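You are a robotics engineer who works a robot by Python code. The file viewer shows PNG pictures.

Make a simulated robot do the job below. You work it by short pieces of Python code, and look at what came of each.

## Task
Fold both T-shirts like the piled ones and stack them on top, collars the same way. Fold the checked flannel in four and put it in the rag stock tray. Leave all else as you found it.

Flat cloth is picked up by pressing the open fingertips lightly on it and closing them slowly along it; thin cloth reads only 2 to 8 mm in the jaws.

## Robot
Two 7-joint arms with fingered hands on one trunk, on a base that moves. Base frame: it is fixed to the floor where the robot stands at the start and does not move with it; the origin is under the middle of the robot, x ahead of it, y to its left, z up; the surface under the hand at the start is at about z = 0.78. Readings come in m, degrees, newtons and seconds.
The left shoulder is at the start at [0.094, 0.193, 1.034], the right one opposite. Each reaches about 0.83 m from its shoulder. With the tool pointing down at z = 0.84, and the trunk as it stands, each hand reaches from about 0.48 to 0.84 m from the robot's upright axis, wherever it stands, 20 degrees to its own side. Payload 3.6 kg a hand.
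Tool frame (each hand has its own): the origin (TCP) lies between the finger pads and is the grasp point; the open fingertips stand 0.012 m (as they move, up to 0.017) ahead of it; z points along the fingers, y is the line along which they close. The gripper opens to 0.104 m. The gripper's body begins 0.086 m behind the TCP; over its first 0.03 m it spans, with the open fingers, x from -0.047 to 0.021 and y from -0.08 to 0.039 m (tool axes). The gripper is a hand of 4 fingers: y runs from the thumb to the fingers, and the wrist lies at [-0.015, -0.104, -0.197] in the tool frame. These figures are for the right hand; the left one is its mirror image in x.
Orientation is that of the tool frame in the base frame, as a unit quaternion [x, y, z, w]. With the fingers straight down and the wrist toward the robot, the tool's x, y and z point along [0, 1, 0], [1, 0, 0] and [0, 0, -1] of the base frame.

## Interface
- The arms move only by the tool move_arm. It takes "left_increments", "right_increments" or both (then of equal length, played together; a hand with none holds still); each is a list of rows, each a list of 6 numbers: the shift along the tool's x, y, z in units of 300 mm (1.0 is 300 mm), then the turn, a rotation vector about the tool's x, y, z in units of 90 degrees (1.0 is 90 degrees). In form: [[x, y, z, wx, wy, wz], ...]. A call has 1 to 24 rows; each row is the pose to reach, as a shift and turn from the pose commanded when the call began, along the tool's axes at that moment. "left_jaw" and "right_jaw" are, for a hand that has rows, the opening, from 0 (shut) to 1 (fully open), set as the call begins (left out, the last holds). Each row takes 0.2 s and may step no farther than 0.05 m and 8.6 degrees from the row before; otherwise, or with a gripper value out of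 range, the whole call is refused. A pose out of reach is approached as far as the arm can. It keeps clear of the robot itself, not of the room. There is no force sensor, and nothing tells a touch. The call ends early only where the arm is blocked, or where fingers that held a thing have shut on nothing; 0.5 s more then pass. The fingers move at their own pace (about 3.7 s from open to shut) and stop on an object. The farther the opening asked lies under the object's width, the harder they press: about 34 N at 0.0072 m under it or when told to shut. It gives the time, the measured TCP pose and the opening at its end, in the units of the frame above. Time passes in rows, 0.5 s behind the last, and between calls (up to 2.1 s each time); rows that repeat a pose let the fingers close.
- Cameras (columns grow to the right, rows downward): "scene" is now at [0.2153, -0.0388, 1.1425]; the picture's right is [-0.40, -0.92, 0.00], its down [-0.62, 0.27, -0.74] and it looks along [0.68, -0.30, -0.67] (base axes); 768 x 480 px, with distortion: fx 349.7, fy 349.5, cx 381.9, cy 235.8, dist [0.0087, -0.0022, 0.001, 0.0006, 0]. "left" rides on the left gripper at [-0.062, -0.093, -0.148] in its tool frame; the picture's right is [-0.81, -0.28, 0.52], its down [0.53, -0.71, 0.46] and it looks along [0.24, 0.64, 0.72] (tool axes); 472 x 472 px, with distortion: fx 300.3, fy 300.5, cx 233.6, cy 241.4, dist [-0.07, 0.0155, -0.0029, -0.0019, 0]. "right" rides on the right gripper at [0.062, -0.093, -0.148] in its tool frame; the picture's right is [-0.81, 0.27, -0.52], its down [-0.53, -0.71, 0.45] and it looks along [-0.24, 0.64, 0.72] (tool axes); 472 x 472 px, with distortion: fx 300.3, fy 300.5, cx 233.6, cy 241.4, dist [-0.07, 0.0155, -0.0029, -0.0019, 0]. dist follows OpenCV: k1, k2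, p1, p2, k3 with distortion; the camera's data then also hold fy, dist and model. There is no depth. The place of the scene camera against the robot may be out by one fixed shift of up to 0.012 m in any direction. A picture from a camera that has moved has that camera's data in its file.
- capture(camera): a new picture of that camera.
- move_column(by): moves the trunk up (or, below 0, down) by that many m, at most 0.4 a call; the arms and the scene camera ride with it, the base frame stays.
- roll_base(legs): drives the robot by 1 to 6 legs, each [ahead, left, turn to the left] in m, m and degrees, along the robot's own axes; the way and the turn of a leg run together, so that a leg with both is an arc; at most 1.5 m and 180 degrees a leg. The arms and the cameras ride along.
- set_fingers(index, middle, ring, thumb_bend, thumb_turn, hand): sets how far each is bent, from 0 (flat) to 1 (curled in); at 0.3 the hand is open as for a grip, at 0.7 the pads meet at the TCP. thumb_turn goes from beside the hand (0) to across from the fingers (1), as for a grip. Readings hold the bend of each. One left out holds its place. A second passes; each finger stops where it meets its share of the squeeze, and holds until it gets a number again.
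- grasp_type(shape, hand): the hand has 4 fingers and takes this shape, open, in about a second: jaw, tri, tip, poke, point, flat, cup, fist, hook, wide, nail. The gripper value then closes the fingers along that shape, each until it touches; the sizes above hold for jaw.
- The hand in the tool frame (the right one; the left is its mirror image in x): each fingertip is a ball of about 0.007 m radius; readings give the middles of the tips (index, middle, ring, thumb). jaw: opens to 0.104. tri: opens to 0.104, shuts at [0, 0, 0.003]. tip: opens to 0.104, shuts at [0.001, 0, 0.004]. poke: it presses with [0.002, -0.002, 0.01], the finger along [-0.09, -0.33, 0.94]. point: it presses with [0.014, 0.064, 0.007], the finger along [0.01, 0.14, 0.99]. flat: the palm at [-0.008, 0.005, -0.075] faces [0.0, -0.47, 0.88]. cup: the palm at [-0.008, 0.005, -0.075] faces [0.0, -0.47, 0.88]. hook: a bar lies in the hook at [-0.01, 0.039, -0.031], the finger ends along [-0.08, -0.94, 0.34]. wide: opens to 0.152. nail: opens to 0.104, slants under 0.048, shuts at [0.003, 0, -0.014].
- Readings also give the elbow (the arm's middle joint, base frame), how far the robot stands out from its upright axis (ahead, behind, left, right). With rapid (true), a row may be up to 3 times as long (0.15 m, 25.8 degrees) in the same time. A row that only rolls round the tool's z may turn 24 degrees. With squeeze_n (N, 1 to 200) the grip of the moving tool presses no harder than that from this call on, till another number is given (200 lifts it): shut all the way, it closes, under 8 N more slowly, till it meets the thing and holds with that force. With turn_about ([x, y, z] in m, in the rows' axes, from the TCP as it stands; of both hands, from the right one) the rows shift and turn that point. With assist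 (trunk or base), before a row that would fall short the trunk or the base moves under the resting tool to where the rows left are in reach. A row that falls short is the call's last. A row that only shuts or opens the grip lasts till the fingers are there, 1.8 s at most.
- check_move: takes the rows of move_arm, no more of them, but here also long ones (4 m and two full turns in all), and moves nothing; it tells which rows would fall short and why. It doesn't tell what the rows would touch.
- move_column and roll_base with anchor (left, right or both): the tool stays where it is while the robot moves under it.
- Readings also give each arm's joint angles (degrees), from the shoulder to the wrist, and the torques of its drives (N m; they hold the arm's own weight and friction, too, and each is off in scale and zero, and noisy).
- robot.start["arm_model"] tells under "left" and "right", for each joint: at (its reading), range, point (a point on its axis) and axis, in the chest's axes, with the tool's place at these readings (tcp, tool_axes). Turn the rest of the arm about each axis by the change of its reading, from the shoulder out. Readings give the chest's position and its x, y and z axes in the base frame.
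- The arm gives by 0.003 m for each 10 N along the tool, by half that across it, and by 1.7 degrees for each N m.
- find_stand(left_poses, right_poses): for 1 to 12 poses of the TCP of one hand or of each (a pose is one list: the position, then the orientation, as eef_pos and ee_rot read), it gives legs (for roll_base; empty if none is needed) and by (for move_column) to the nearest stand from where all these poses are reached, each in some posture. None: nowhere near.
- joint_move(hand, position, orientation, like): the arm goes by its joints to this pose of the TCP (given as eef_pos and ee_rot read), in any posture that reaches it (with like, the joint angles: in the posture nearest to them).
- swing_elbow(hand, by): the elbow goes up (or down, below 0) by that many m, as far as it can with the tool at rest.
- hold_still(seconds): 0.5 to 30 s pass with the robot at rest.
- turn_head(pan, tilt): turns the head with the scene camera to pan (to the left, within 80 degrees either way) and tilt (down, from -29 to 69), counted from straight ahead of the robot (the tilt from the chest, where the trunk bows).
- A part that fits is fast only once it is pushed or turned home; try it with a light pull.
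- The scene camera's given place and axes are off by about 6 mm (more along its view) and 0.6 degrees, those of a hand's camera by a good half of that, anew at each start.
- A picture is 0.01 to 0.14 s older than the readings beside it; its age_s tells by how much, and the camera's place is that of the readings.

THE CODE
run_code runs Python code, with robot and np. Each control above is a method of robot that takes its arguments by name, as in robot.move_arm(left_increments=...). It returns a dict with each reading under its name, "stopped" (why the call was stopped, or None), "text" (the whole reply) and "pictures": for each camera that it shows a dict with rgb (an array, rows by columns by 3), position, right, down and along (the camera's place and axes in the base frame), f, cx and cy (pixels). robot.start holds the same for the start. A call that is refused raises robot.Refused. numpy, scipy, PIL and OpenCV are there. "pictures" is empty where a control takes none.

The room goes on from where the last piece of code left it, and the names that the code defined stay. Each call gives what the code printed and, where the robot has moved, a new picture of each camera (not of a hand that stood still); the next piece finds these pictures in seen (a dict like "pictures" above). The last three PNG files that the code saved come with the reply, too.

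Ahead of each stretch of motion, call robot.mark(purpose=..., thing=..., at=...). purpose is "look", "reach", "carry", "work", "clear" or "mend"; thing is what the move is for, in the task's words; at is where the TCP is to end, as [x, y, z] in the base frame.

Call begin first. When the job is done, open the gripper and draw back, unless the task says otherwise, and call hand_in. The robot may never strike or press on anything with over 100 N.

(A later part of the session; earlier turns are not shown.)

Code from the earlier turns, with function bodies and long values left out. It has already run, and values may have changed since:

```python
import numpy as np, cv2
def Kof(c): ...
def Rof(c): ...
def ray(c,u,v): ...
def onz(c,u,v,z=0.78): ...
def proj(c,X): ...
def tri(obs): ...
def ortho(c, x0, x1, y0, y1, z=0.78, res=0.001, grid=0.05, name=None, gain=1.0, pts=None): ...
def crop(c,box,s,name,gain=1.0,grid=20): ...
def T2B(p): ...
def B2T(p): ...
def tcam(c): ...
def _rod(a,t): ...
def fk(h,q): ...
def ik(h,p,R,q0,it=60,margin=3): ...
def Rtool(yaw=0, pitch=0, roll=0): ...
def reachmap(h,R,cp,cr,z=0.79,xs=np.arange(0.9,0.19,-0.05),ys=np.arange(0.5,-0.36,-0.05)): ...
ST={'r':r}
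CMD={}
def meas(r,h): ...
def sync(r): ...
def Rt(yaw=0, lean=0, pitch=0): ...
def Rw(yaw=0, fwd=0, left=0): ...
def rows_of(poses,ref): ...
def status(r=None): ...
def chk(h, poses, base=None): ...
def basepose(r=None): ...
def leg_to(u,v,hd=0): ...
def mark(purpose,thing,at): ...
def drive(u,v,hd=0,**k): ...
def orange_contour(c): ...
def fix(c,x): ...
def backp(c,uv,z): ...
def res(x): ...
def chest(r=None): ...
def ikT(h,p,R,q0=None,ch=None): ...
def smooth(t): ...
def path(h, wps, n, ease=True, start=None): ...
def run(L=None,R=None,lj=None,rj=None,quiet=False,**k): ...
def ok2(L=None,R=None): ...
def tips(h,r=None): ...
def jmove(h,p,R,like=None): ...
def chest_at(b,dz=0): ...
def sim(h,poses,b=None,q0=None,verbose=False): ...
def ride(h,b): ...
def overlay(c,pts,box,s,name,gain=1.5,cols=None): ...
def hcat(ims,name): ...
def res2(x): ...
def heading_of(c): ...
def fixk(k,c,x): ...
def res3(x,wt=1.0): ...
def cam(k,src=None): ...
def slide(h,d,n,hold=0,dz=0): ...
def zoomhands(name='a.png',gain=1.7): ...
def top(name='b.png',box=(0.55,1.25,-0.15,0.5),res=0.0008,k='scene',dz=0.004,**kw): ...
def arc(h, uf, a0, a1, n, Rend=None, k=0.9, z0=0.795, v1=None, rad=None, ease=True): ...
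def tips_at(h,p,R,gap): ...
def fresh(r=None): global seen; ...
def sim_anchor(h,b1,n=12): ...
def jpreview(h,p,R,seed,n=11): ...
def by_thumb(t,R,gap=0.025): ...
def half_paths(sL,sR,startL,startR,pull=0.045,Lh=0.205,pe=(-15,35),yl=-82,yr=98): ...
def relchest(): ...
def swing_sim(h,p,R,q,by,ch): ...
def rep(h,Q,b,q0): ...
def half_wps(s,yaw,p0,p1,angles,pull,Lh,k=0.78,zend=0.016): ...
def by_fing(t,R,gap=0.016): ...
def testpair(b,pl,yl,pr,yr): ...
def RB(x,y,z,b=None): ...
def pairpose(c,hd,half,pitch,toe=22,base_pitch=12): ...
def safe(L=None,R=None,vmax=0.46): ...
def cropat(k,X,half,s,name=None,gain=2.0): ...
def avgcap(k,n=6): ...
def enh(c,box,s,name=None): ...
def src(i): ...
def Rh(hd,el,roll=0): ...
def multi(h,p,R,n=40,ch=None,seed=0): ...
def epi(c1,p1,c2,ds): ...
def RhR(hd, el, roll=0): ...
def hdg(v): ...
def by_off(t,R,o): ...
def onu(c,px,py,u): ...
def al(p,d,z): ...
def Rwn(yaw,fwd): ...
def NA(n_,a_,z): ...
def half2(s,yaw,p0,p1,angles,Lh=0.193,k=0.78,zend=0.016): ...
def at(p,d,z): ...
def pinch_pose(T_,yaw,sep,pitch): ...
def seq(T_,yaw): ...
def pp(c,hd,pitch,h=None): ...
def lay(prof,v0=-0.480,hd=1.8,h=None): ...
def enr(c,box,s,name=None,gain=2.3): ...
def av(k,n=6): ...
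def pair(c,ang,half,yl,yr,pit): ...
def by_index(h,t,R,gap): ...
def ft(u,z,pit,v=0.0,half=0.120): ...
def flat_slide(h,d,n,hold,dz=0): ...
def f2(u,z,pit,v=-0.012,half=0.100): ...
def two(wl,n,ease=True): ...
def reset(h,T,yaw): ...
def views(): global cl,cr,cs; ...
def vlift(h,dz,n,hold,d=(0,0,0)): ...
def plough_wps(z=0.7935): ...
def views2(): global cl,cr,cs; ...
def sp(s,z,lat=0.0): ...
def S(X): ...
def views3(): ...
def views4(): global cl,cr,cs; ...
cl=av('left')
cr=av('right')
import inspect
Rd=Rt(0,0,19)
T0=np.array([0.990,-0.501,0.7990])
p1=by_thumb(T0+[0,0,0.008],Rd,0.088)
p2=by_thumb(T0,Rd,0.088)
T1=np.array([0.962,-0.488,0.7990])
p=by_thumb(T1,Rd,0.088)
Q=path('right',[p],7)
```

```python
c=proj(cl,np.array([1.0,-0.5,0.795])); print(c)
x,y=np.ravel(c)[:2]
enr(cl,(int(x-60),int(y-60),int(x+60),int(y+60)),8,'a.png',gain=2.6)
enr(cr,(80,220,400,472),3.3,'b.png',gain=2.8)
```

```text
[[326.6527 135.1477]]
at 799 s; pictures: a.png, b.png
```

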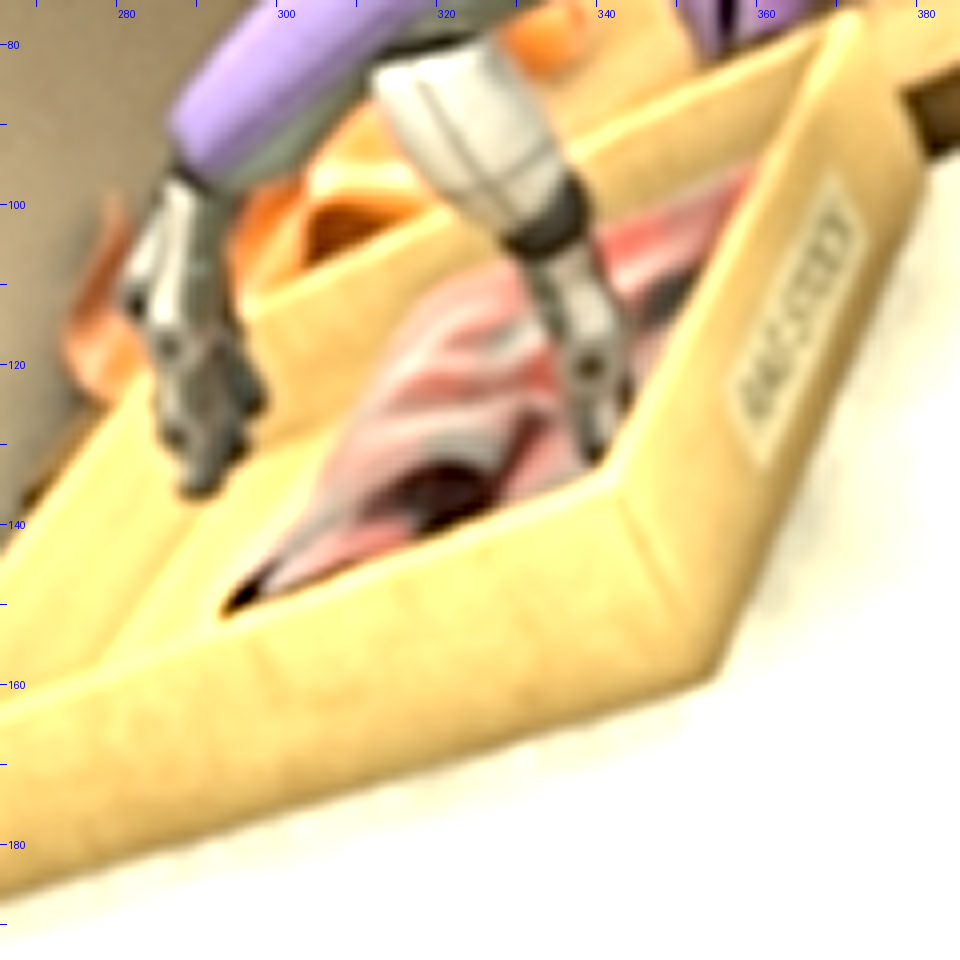

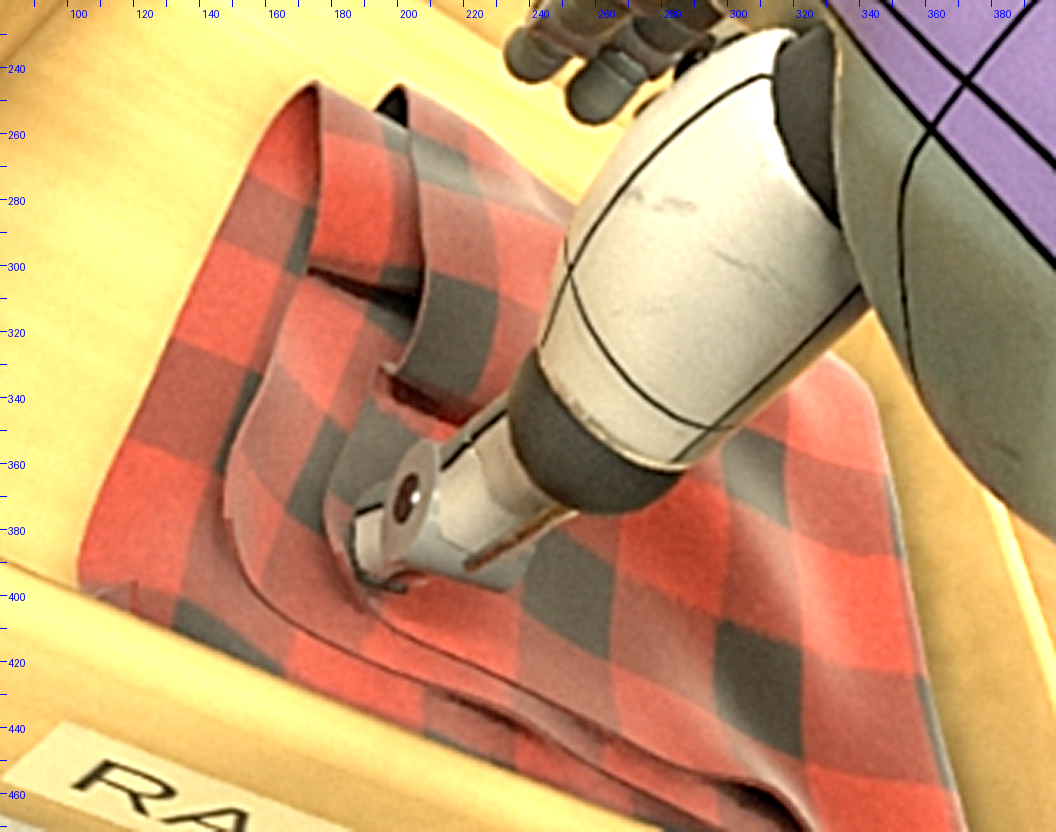

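```python
r=ST['r']
print(r['right_fingertips'], r['right_finger_gap']); print(r['left_fingertips'], r['left_finger_gap'])
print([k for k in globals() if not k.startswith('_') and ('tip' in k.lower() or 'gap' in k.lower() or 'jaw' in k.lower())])
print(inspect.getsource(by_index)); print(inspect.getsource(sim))
R0=Rt(0,0,0)
for g,u in ((0.064,1.009),(0.09,0.996)):
    Q=path('right',[(np.array([u,-0.490,0.806]),R0)],8)
    E,EL,q=sim('right',Q); print(E.max(),EL[-1].round(3),q[-1].round(0))
```

```text
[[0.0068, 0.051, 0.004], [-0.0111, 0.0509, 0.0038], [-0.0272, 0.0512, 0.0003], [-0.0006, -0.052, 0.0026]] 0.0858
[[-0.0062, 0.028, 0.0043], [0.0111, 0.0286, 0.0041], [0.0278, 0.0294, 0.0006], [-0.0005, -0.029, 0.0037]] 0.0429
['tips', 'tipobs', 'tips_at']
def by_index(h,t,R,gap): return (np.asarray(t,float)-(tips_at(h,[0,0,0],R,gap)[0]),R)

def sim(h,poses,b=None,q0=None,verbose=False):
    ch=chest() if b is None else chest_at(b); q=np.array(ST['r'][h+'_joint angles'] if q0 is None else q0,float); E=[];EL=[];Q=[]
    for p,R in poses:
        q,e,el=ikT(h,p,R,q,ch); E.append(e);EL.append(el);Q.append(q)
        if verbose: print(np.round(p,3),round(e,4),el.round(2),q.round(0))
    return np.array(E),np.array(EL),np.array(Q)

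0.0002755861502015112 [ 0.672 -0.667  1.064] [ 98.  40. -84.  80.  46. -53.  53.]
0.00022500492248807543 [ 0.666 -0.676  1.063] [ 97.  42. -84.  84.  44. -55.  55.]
at 799 s; pictures: none, as the robot has not moved
```

```python
R0=Rt(0,0,0)
P=np.array([1.009,-0.491,0.8022])
mark('reach','checked flannel',P)
Q=path('right',[(np.array([1.0085,-0.489,0.821]),Rt(0,0,11)),(P+[0,0,0.009],Rt(0,0,1.5)),(P,R0)],9)
for i,(p,R) in enumerate(Q):
    g=max(0.064,0.088-0.0056*(i+1)); t=tips_at('right',p,R,g); print(t[0].round(3),t[3].round(3))
if safe(None,Q): run(R=Q,rj=0.064/0.104)
print(tips('right'), ST['r']['right_fingertips'])
views4()
enr(cl,(266,75,386,195),8,'a.png',gain=2.6); enr(cr,(80,180,400,472),3.3,'b.png',gain=2.8)
```

```text
[ 1.056 -0.482  0.83 ] [ 0.964 -0.488  0.802]
[ 1.054 -0.482  0.829] [ 0.966 -0.488  0.805]
[ 1.051 -0.483  0.827] [ 0.968 -0.489  0.808]
[ 1.048 -0.483  0.825] [ 0.97  -0.489  0.811]
[ 1.048 -0.484  0.821] [ 0.97  -0.49   0.812]
[ 1.048 -0.484  0.817] [ 0.97  -0.49   0.811]
[ 1.048 -0.485  0.812] [ 0.97  -0.491  0.809]
[ 1.048 -0.485  0.806] [ 0.97  -0.491  0.806]
[ 1.048 -0.485  0.798] [ 0.97  -0.491  0.799]
t 801.4 stopped None base [ 0.3569 -0.2979] -0.1 chest z 1.1642
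left [ 0.83   -0.0197  0.9149] err [-0.      0.0003 -0.0001] ang 0.2 gap 0.0429 elbow [0.46 0.21 1.13] q [38.5, 87.2, -25.3, 111.9, 130.9, -29.3, -59.9]
right [ 1.0088 -0.4905  0.8026] err [-0.0002  0.0005  0.0004] ang 0.4 gap 0.0655 elbow [ 0.67 -0.67  1.06] q [97.7, 39.8, -84.6, 79.9, 45.9, -52.7, 53.1]
[[ 1.0482 -0.4847  0.7981]
 [ 1.0472 -0.5017  0.798 ]
 [ 1.0476 -0.5176  0.803 ]
 [ 0.9692 -0.49    0.7993]] [[0.0058, 0.0394, 0.0046], [-0.0112, 0.0384, 0.0046], [-0.0271, 0.0389, -0.0005], [0.0004, -0.0396, 0.0032]]
at 801 s; pictures: scene, right, c.png, a.png, b.png
```

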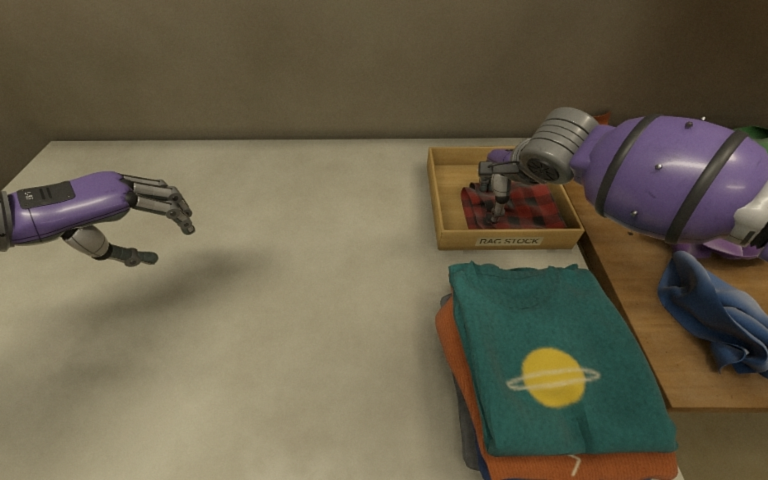

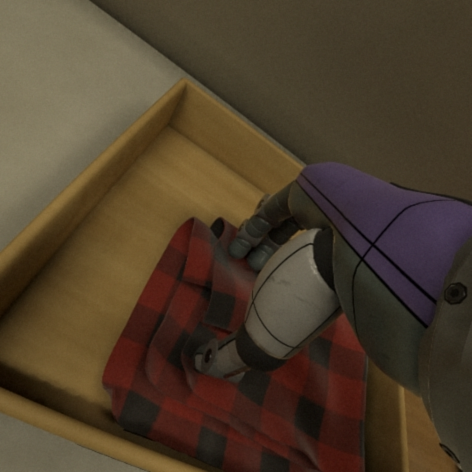

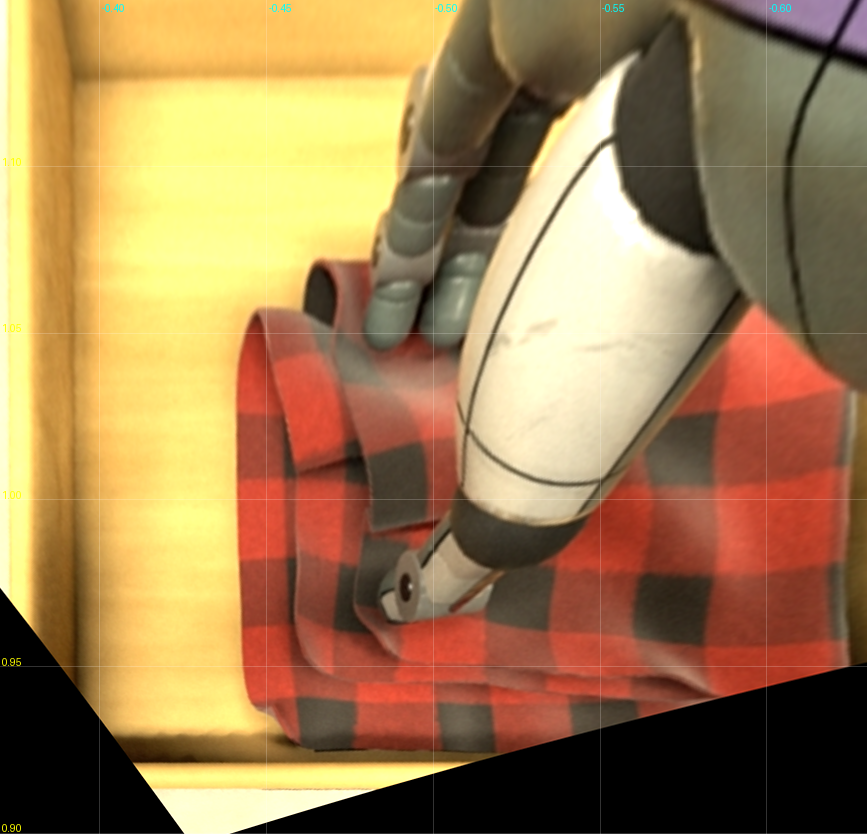

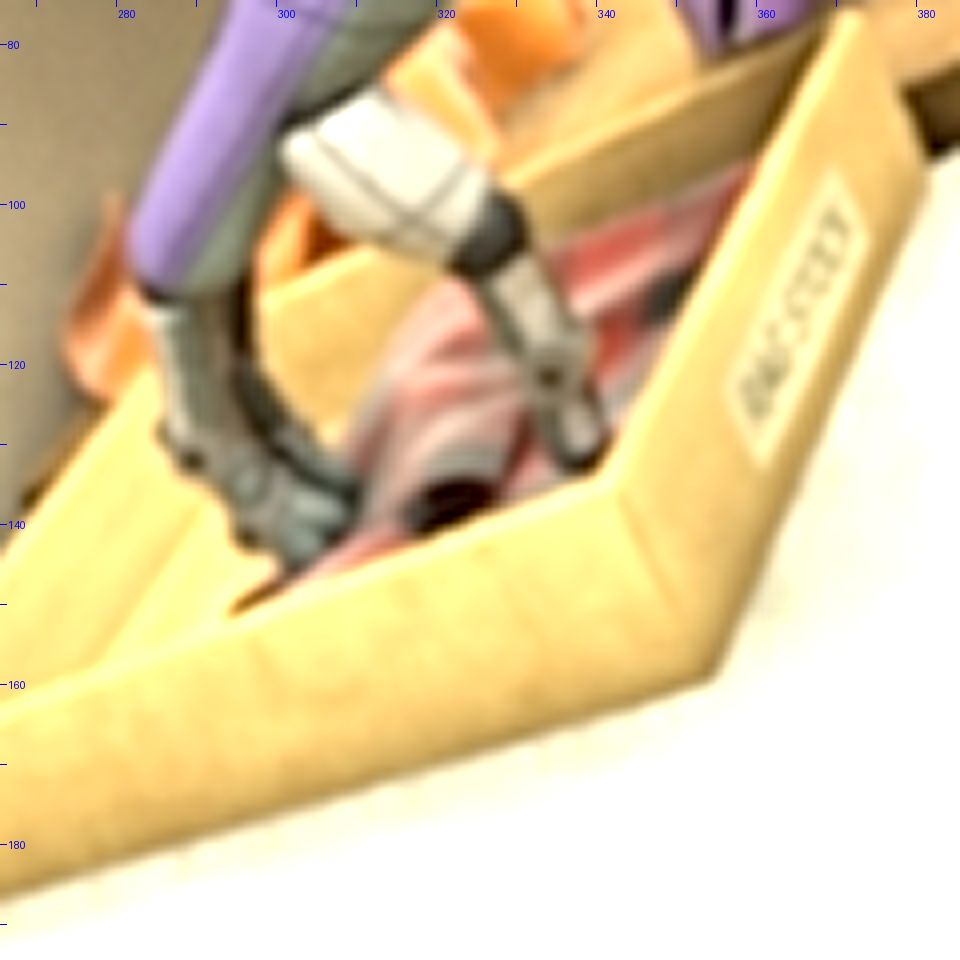

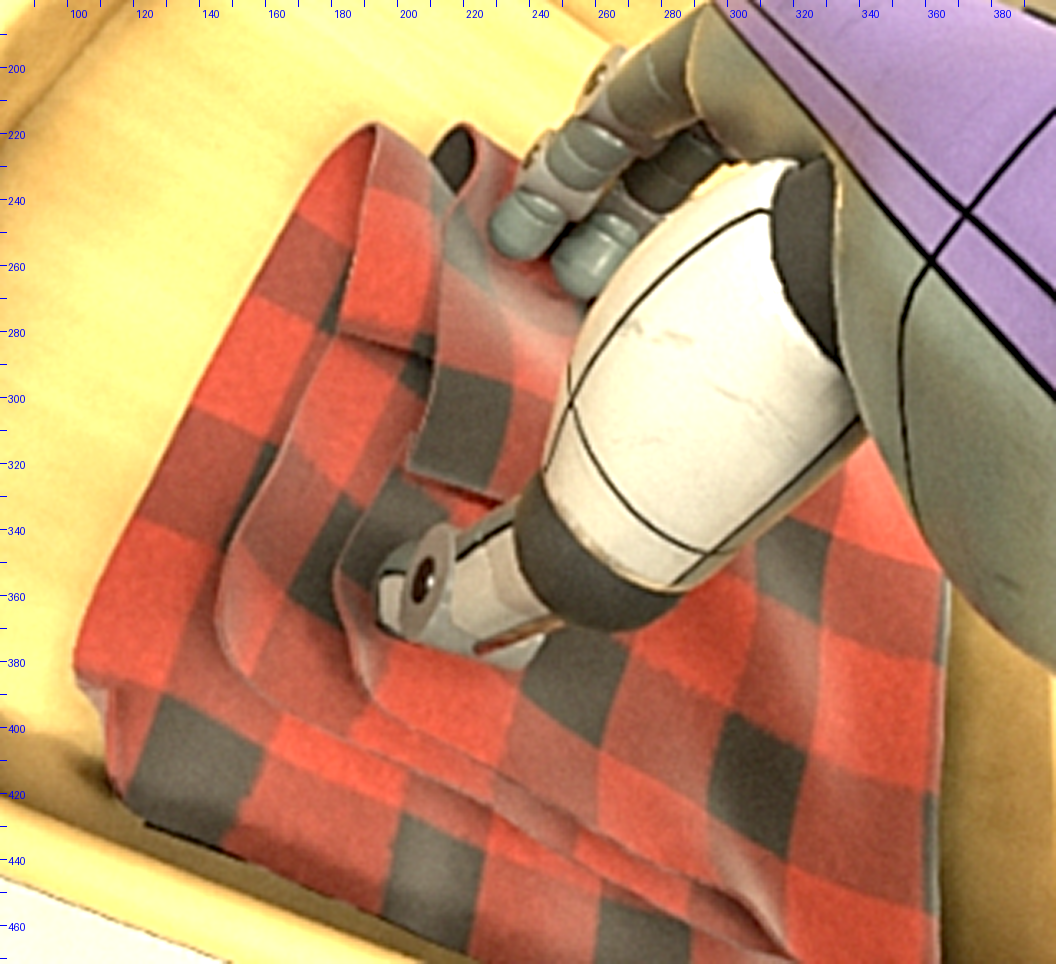

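```python
P2=P+[-0.0115,0,-0.0007]
mark('work','checked flannel',P2)
Q=[(P+(P2-P)*min(1,(i+1)/4),R0) for i in range(5)]
run(R=Q,rj=0.087/0.104)
print(tips('right'), ST['r']['right_fingertips'])
views4()
enr(cl,(266,75,386,195),8,'a.png',gain=2.6); enr(cr,(80,180,400,472),3.3,'b.png',gain=2.8)
```

```text
t 802.8 stopped None base [ 0.3569 -0.2979] -0.1 chest z 1.1643
left [ 0.8297 -0.0197  0.915 ] err [-0.0003  0.0003  0.    ] ang 0.3 gap 0.0429 elbow [0.46 0.21 1.13] q [38.5, 87.1, -25.3, 111.8, 130.9, -29.3, -59.9]
right [ 0.9969 -0.4907  0.8025] err [-0.0006  0.0003  0.001 ] ang 0.4 gap 0.0853 elbow [ 0.67 -0.68  1.06] q [97.0, 41.6, -84.4, 83.4, 44.5, -53.8, 55.0]
[[ 1.0414 -0.4844  0.7977]
 [ 1.0424 -0.5016  0.7992]
 [ 1.0418 -0.518   0.8029]
 [ 0.9542 -0.4913  0.7975]] [[0.0064, 0.0445, 0.0049], [-0.0108, 0.0455, 0.0033], [-0.0272, 0.0449, -0.0005], [-0.0006, -0.0427, 0.0049]]
at 803 s; pictures: scene, right, c.png, a.png, b.png
```

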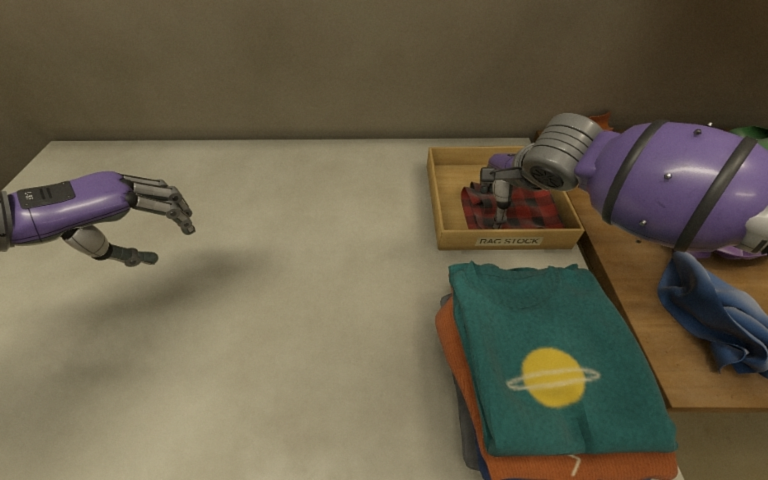

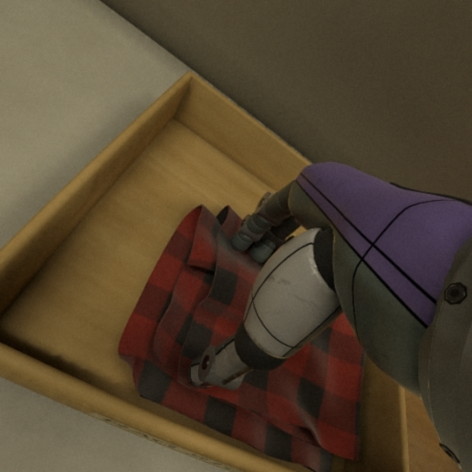

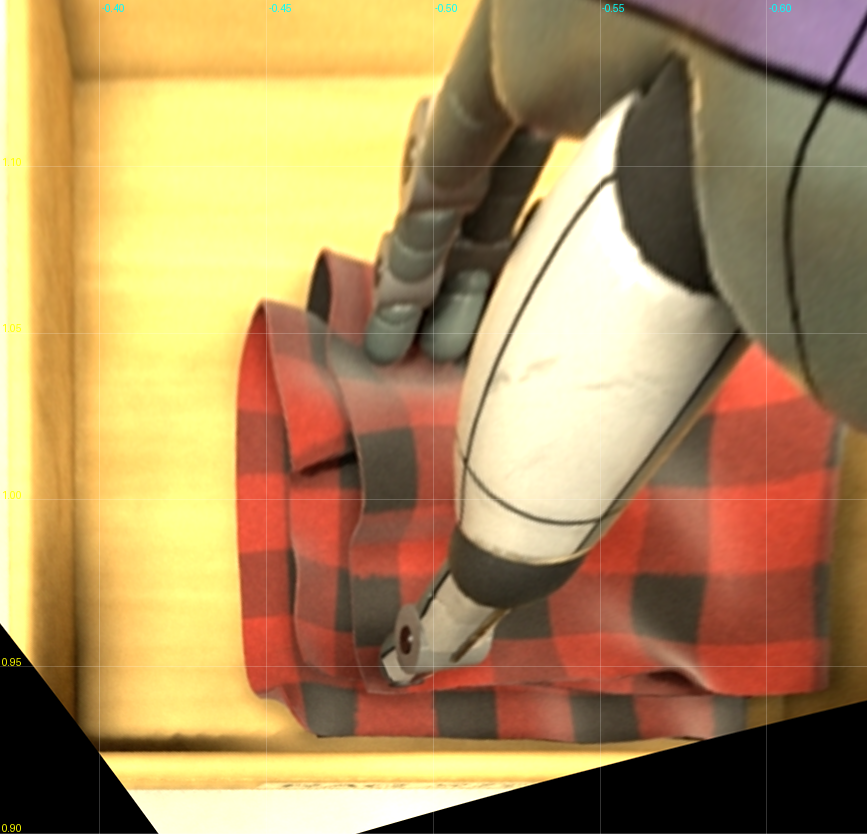

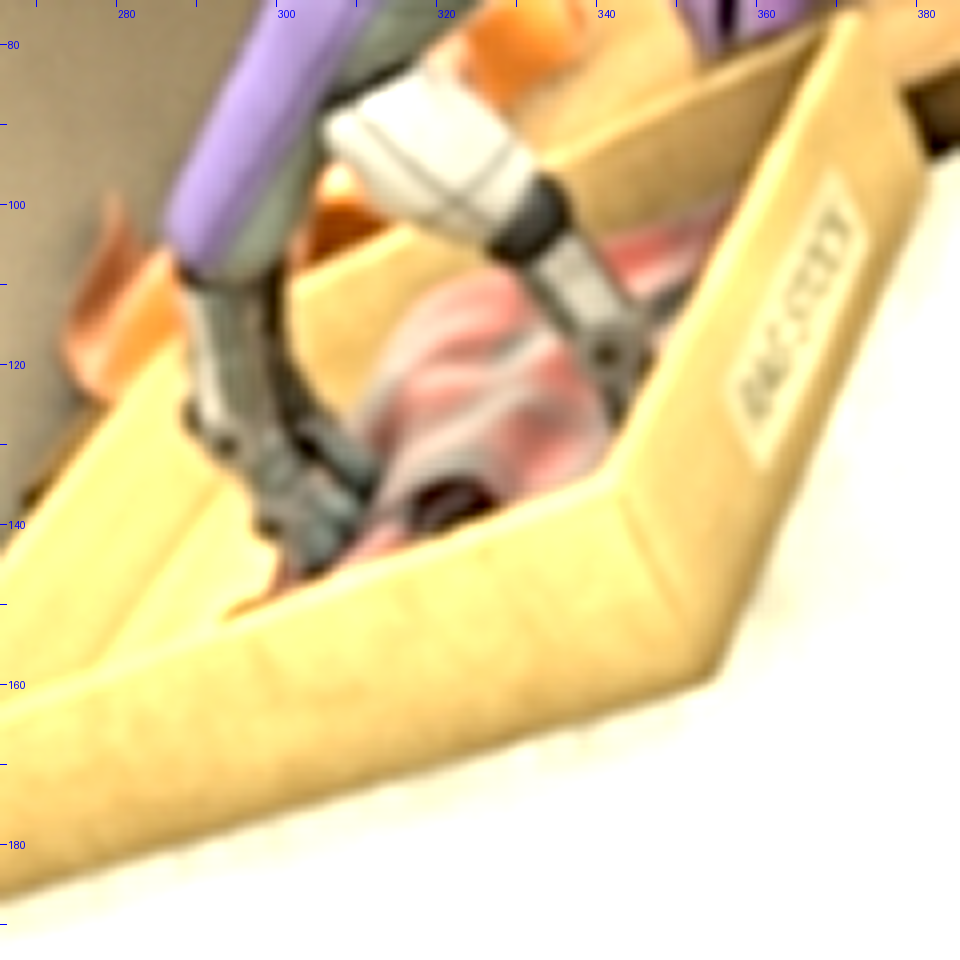

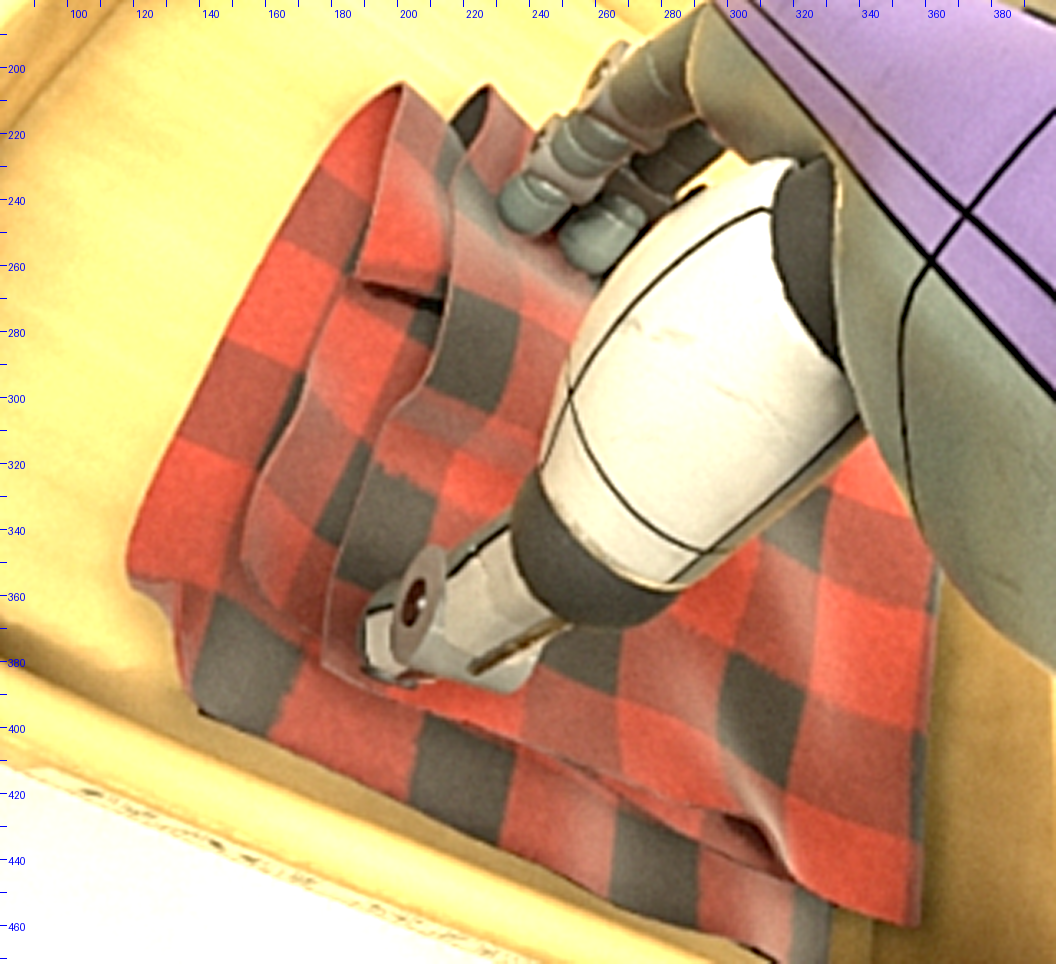

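```python
R1=Rt(0,0,1.5)
P3=np.array([1.0085,-0.4685,0.8015])
mark('reach','checked flannel',P3)
Q=path('right',[(np.array([0.999,-0.489,0.815]),R0),(np.array([1.005,-0.477,0.820]),Rt(0,0,1)),(P3+[0,0,0.011],R1),(P3,R1)],8,ease=False)
for i,(p,R) in enumerate(Q):
    g=max(0.058,0.085-0.0056*(i+1)); t=tips_at('right',p,R,g); print(t[1].round(3),t[3].round(3))
# first row lifts before the fingers start to close
run(R=Q[:2],quiet=True)
run(R=Q[2:],rj=0.058/0.104)
print(tips('right'), ST['r']['right_fingertips'])
views4()
enr(cl,(266,75,386,195),8,'a.png',gain=2.6); enr(cr,(80,180,400,472),3.3,'b.png',gain=2.8)
```

```text
[ 1.045 -0.502  0.805] [ 0.951 -0.491  0.806]
[ 1.043 -0.5    0.81 ] [ 0.955 -0.489  0.811]
[ 1.042 -0.497  0.814] [ 0.96  -0.486  0.814]
[ 1.042 -0.49   0.816] [ 0.966 -0.479  0.816]
[ 1.043 -0.485  0.816] [ 0.971 -0.474  0.815]
[ 1.044 -0.48   0.811] [ 0.972 -0.469  0.81 ]
[ 1.045 -0.48   0.805] [ 0.973 -0.468  0.804]
[ 1.045 -0.48   0.798] [ 0.973 -0.468  0.798]
t 805.8 stopped None base [ 0.3569 -0.2979] -0.1 chest z 1.1642
left [ 0.8299 -0.0197  0.9149] err [-0.0001  0.0003 -0.0001] ang 0.2 gap 0.0429 elbow [0.46 0.21 1.13] q [38.5, 87.1, -25.3, 111.8, 130.9, -29.3, -59.9]
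right [ 1.0084 -0.4686  0.8017] err [-0.0001 -0.0001  0.0002] ang 0.5 gap 0.0577 elbow [ 0.68 -0.66  1.06] q [96.5, 37.8, -83.5, 81.0, 42.1, -54.4, 56.3]
[[ 1.0444 -0.4629  0.7984]
 [ 1.0445 -0.48    0.798 ]
 [ 1.0461 -0.4959  0.8021]
 [ 0.9722 -0.4692  0.798 ]] [[0.0057, 0.0359, 0.0041], [-0.0114, 0.036, 0.0044], [-0.0273, 0.0377, 0.0002], [-0.0007, -0.0362, 0.0029]]
at 806 s; pictures: scene, right, c.png, a.png, b.png
```

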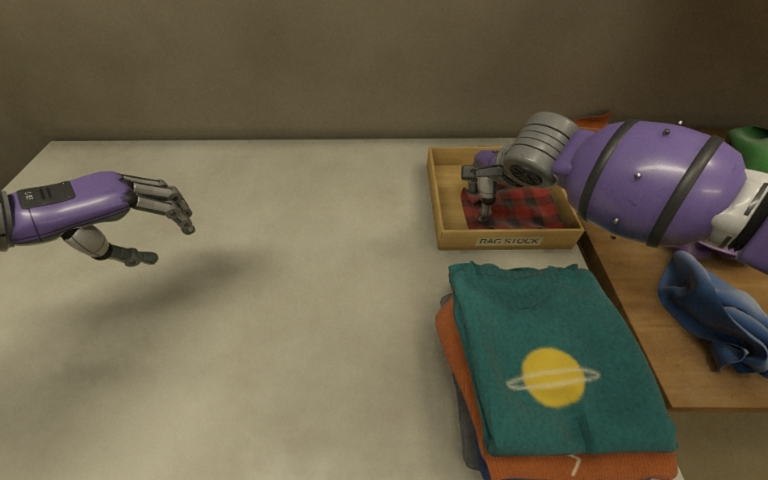

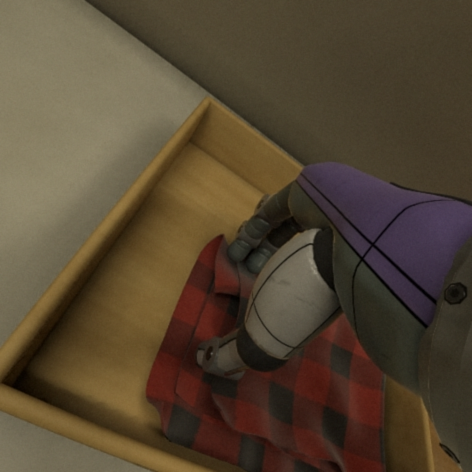

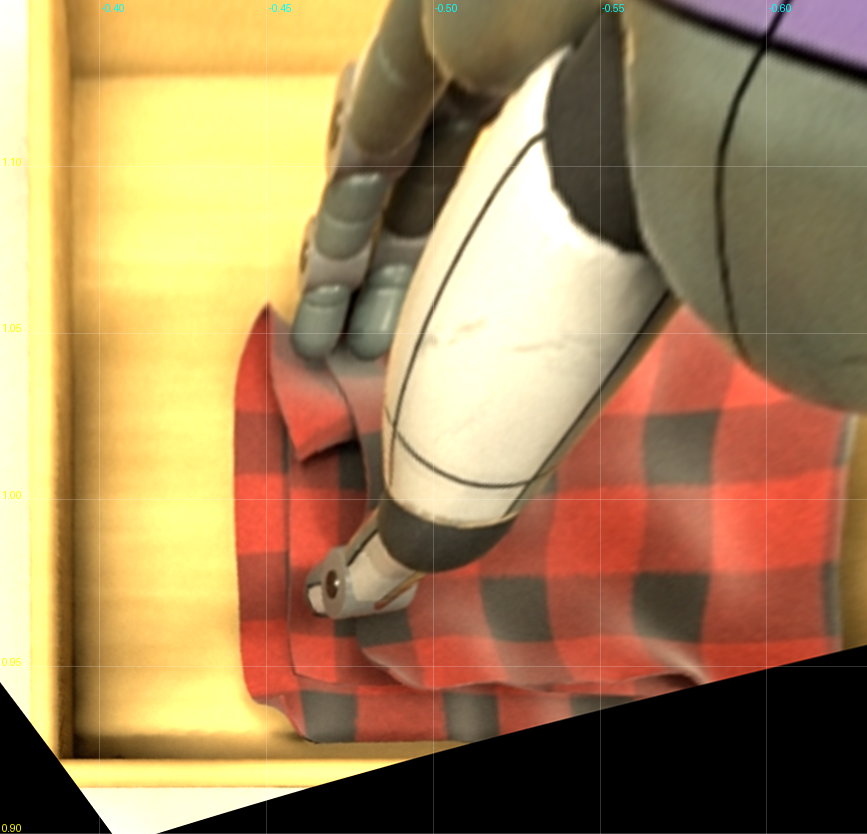

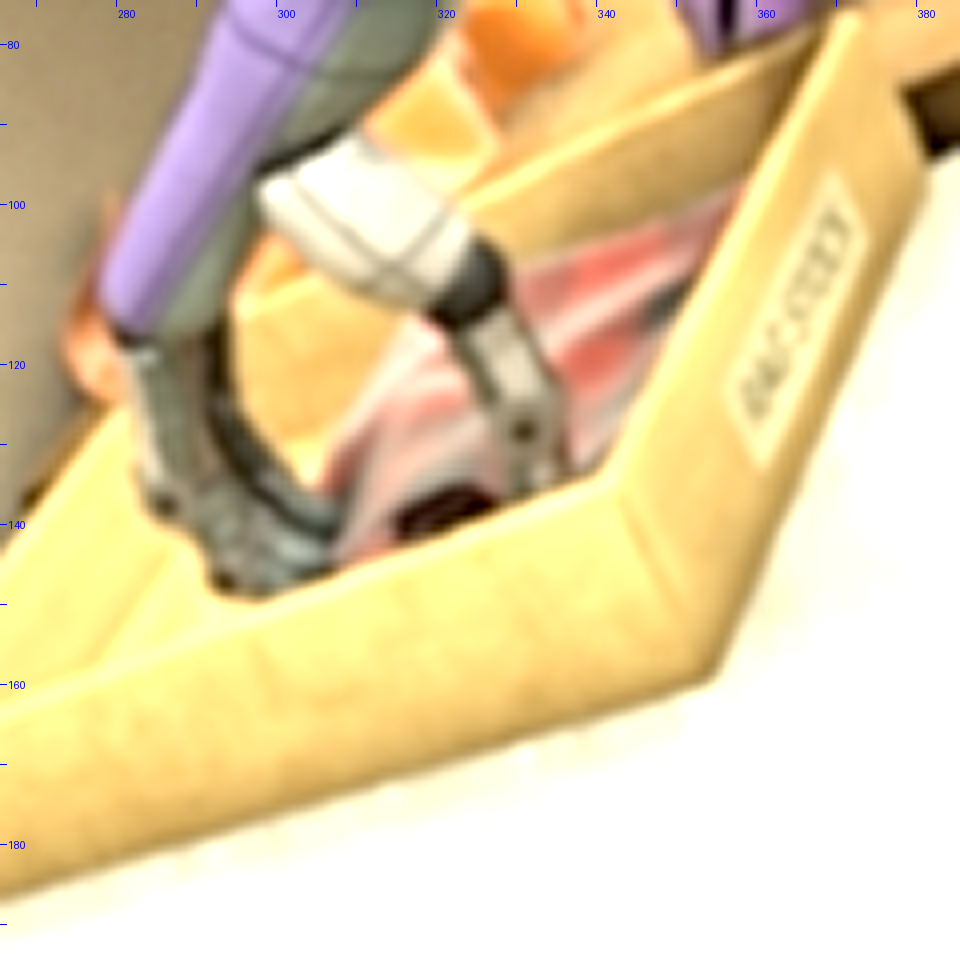

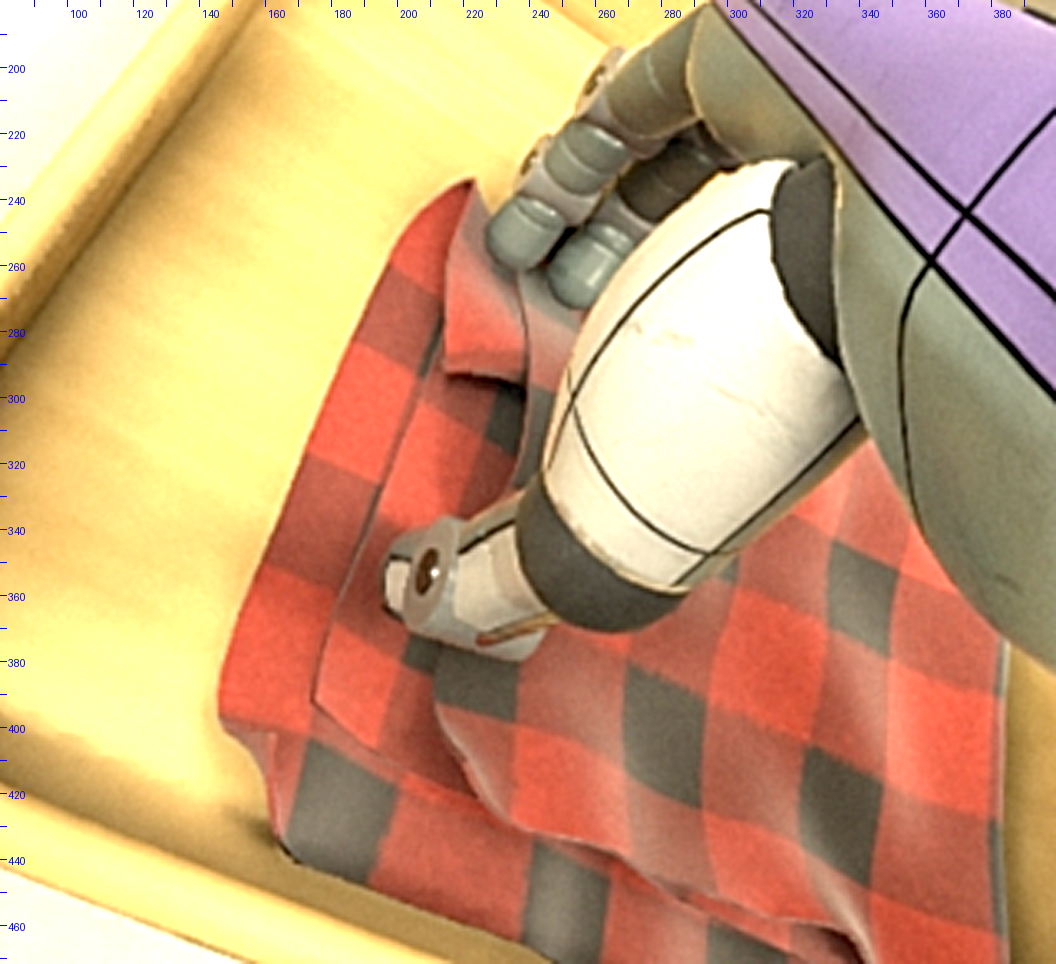

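```python
P4=P3+[-0.009,0,-0.0010]
mark('work','checked flannel',P4)
Q=[(P3+(P4-P3)*np.array([min(1,(i+1)/4),1,min(1,(i+1)/1.5)]),R1) for i in range(5)]
run(R=Q,rj=0.083/0.104)
print(tips('right'), ST['r']['right_fingertips'])
views4()
enr(cl,(266,75,386,195),8,'a.png',gain=2.6); enr(cr,(80,180,400,472),3.3,'b.png',gain=2.8)
```

```text
t 807.2 stopped None base [ 0.3569 -0.2979] -0.1 chest z 1.1643
left [ 0.8297 -0.0197  0.915 ] err [-0.0003  0.0003  0.    ] ang 0.3 gap 0.0429 elbow [0.46 0.21 1.13] q [38.5, 87.1, -25.3, 111.8, 130.9, -29.3, -59.9]
right [ 0.9989 -0.4679  0.8023] err [-0.0006  0.0006  0.0018] ang 0.5 gap 0.0702 elbow [ 0.67 -0.66  1.06] q [96.0, 39.0, -83.3, 83.8, 41.1, -55.4, 57.7]
[[ 1.0341 -0.4627  0.7975]
 [ 1.0409 -0.4791  0.7998]
 [ 1.0404 -0.4949  0.8031]
 [ 0.9669 -0.4662  0.796 ]] [[0.0052, 0.0351, 0.0055], [-0.0112, 0.042, 0.0033], [-0.027, 0.0415, -0.0001], [0.0016, -0.0321, 0.0057]]
at 808 s; pictures: scene, right, c.png, a.png, b.png
```

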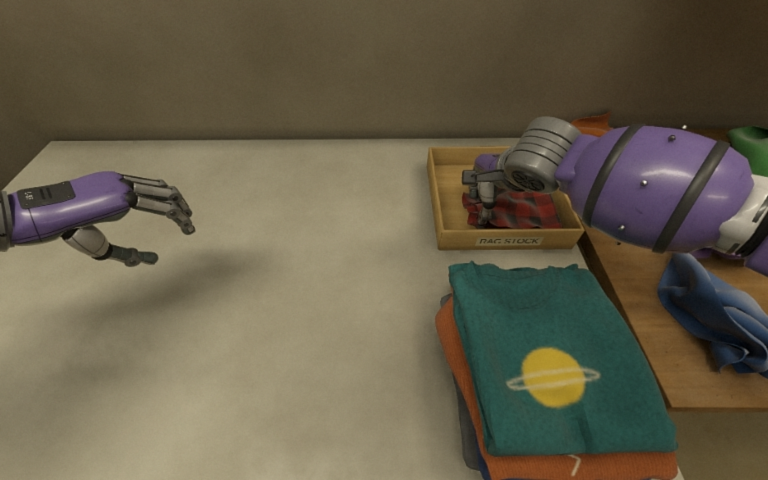

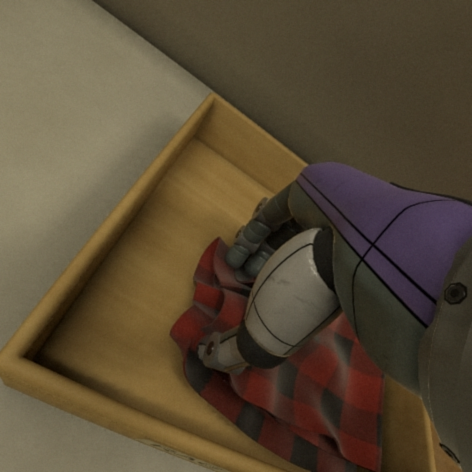

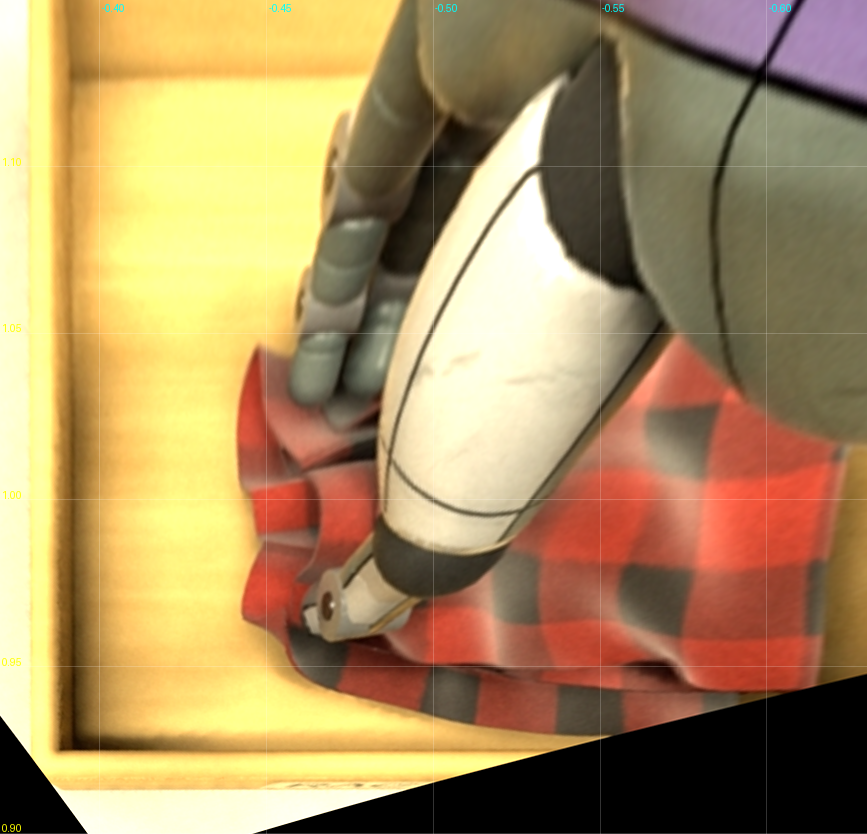

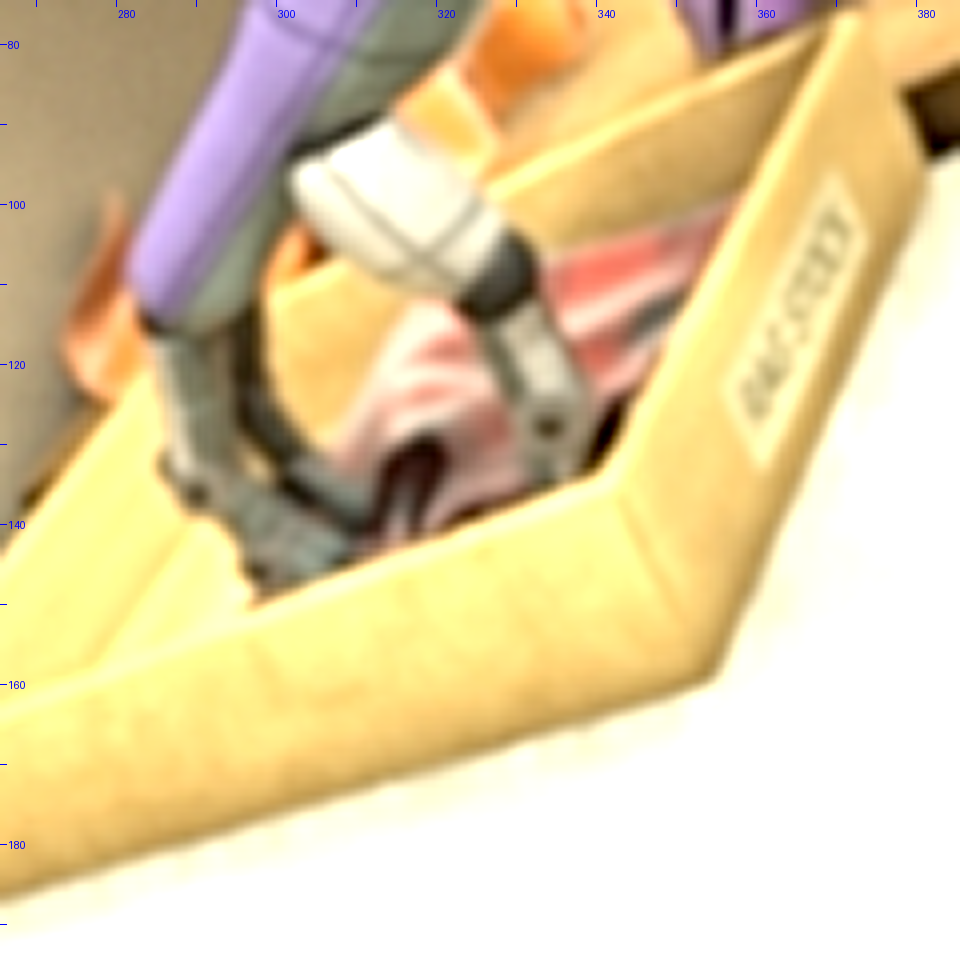

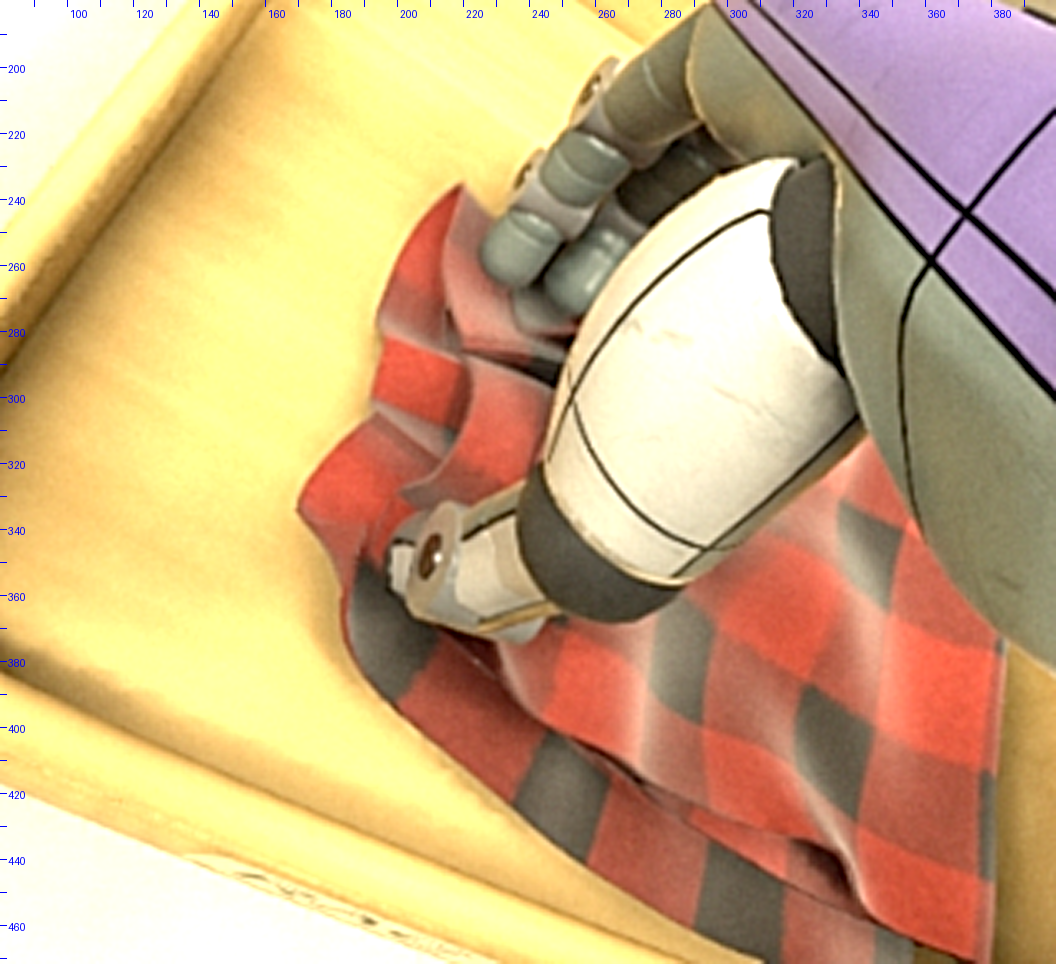

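```python
T=np.array([0.962,-0.466,0.822])
p=by_thumb(T,Rd,0.088)
mark('mend','checked flannel',p[0])
p0=CMD['right'][0]
Q=[(p0+[0,0,0.009],R1)]
Q+=path('right',[(p0+[0.003,0,0.022],Rt(0,0,5)),p],5,start=Q[0])
if safe(None,Q): run(R=Q,rj=0.088/0.104)
print(tips('right'), ST['r']['right_fingertips'])
views4()
enr(cl,(266,75,386,195),8,'a.png',gain=2.6); enr(cr,(80,220,400,472),3.3,'b.png',gain=2.8)
```

```text
t 809.8 stopped None base [ 0.3569 -0.2979] -0.1 chest z 1.1646
left [ 0.8299 -0.0198  0.9149] err [-0.0001  0.0002 -0.0001] ang 0.3 gap 0.0429 elbow [0.46 0.21 1.13] q [38.5, 87.1, -25.3, 111.8, 130.8, -29.3, -59.9]
right [ 1.0093 -0.4656  0.8414] err [ 0.0001  0.0004 -0.    ] ang 0.2 gap 0.0873 elbow [ 0.65 -0.69  1.05] q [91.7, 44.1, -81.2, 95.9, 15.9, -53.8, 74.0]
[[ 1.0594 -0.4595  0.8543]
 [ 1.0597 -0.4767  0.8537]
 [ 1.0588 -0.4927  0.8572]
 [ 0.9614 -0.4653  0.8222]] [[0.0062, 0.0515, 0.0041], [-0.011, 0.0516, 0.0047], [-0.027, 0.052, 0.0011], [0.0001, -0.0516, 0.0026]]
at 810 s; pictures: scene, right, c.png, a.png, b.png
```

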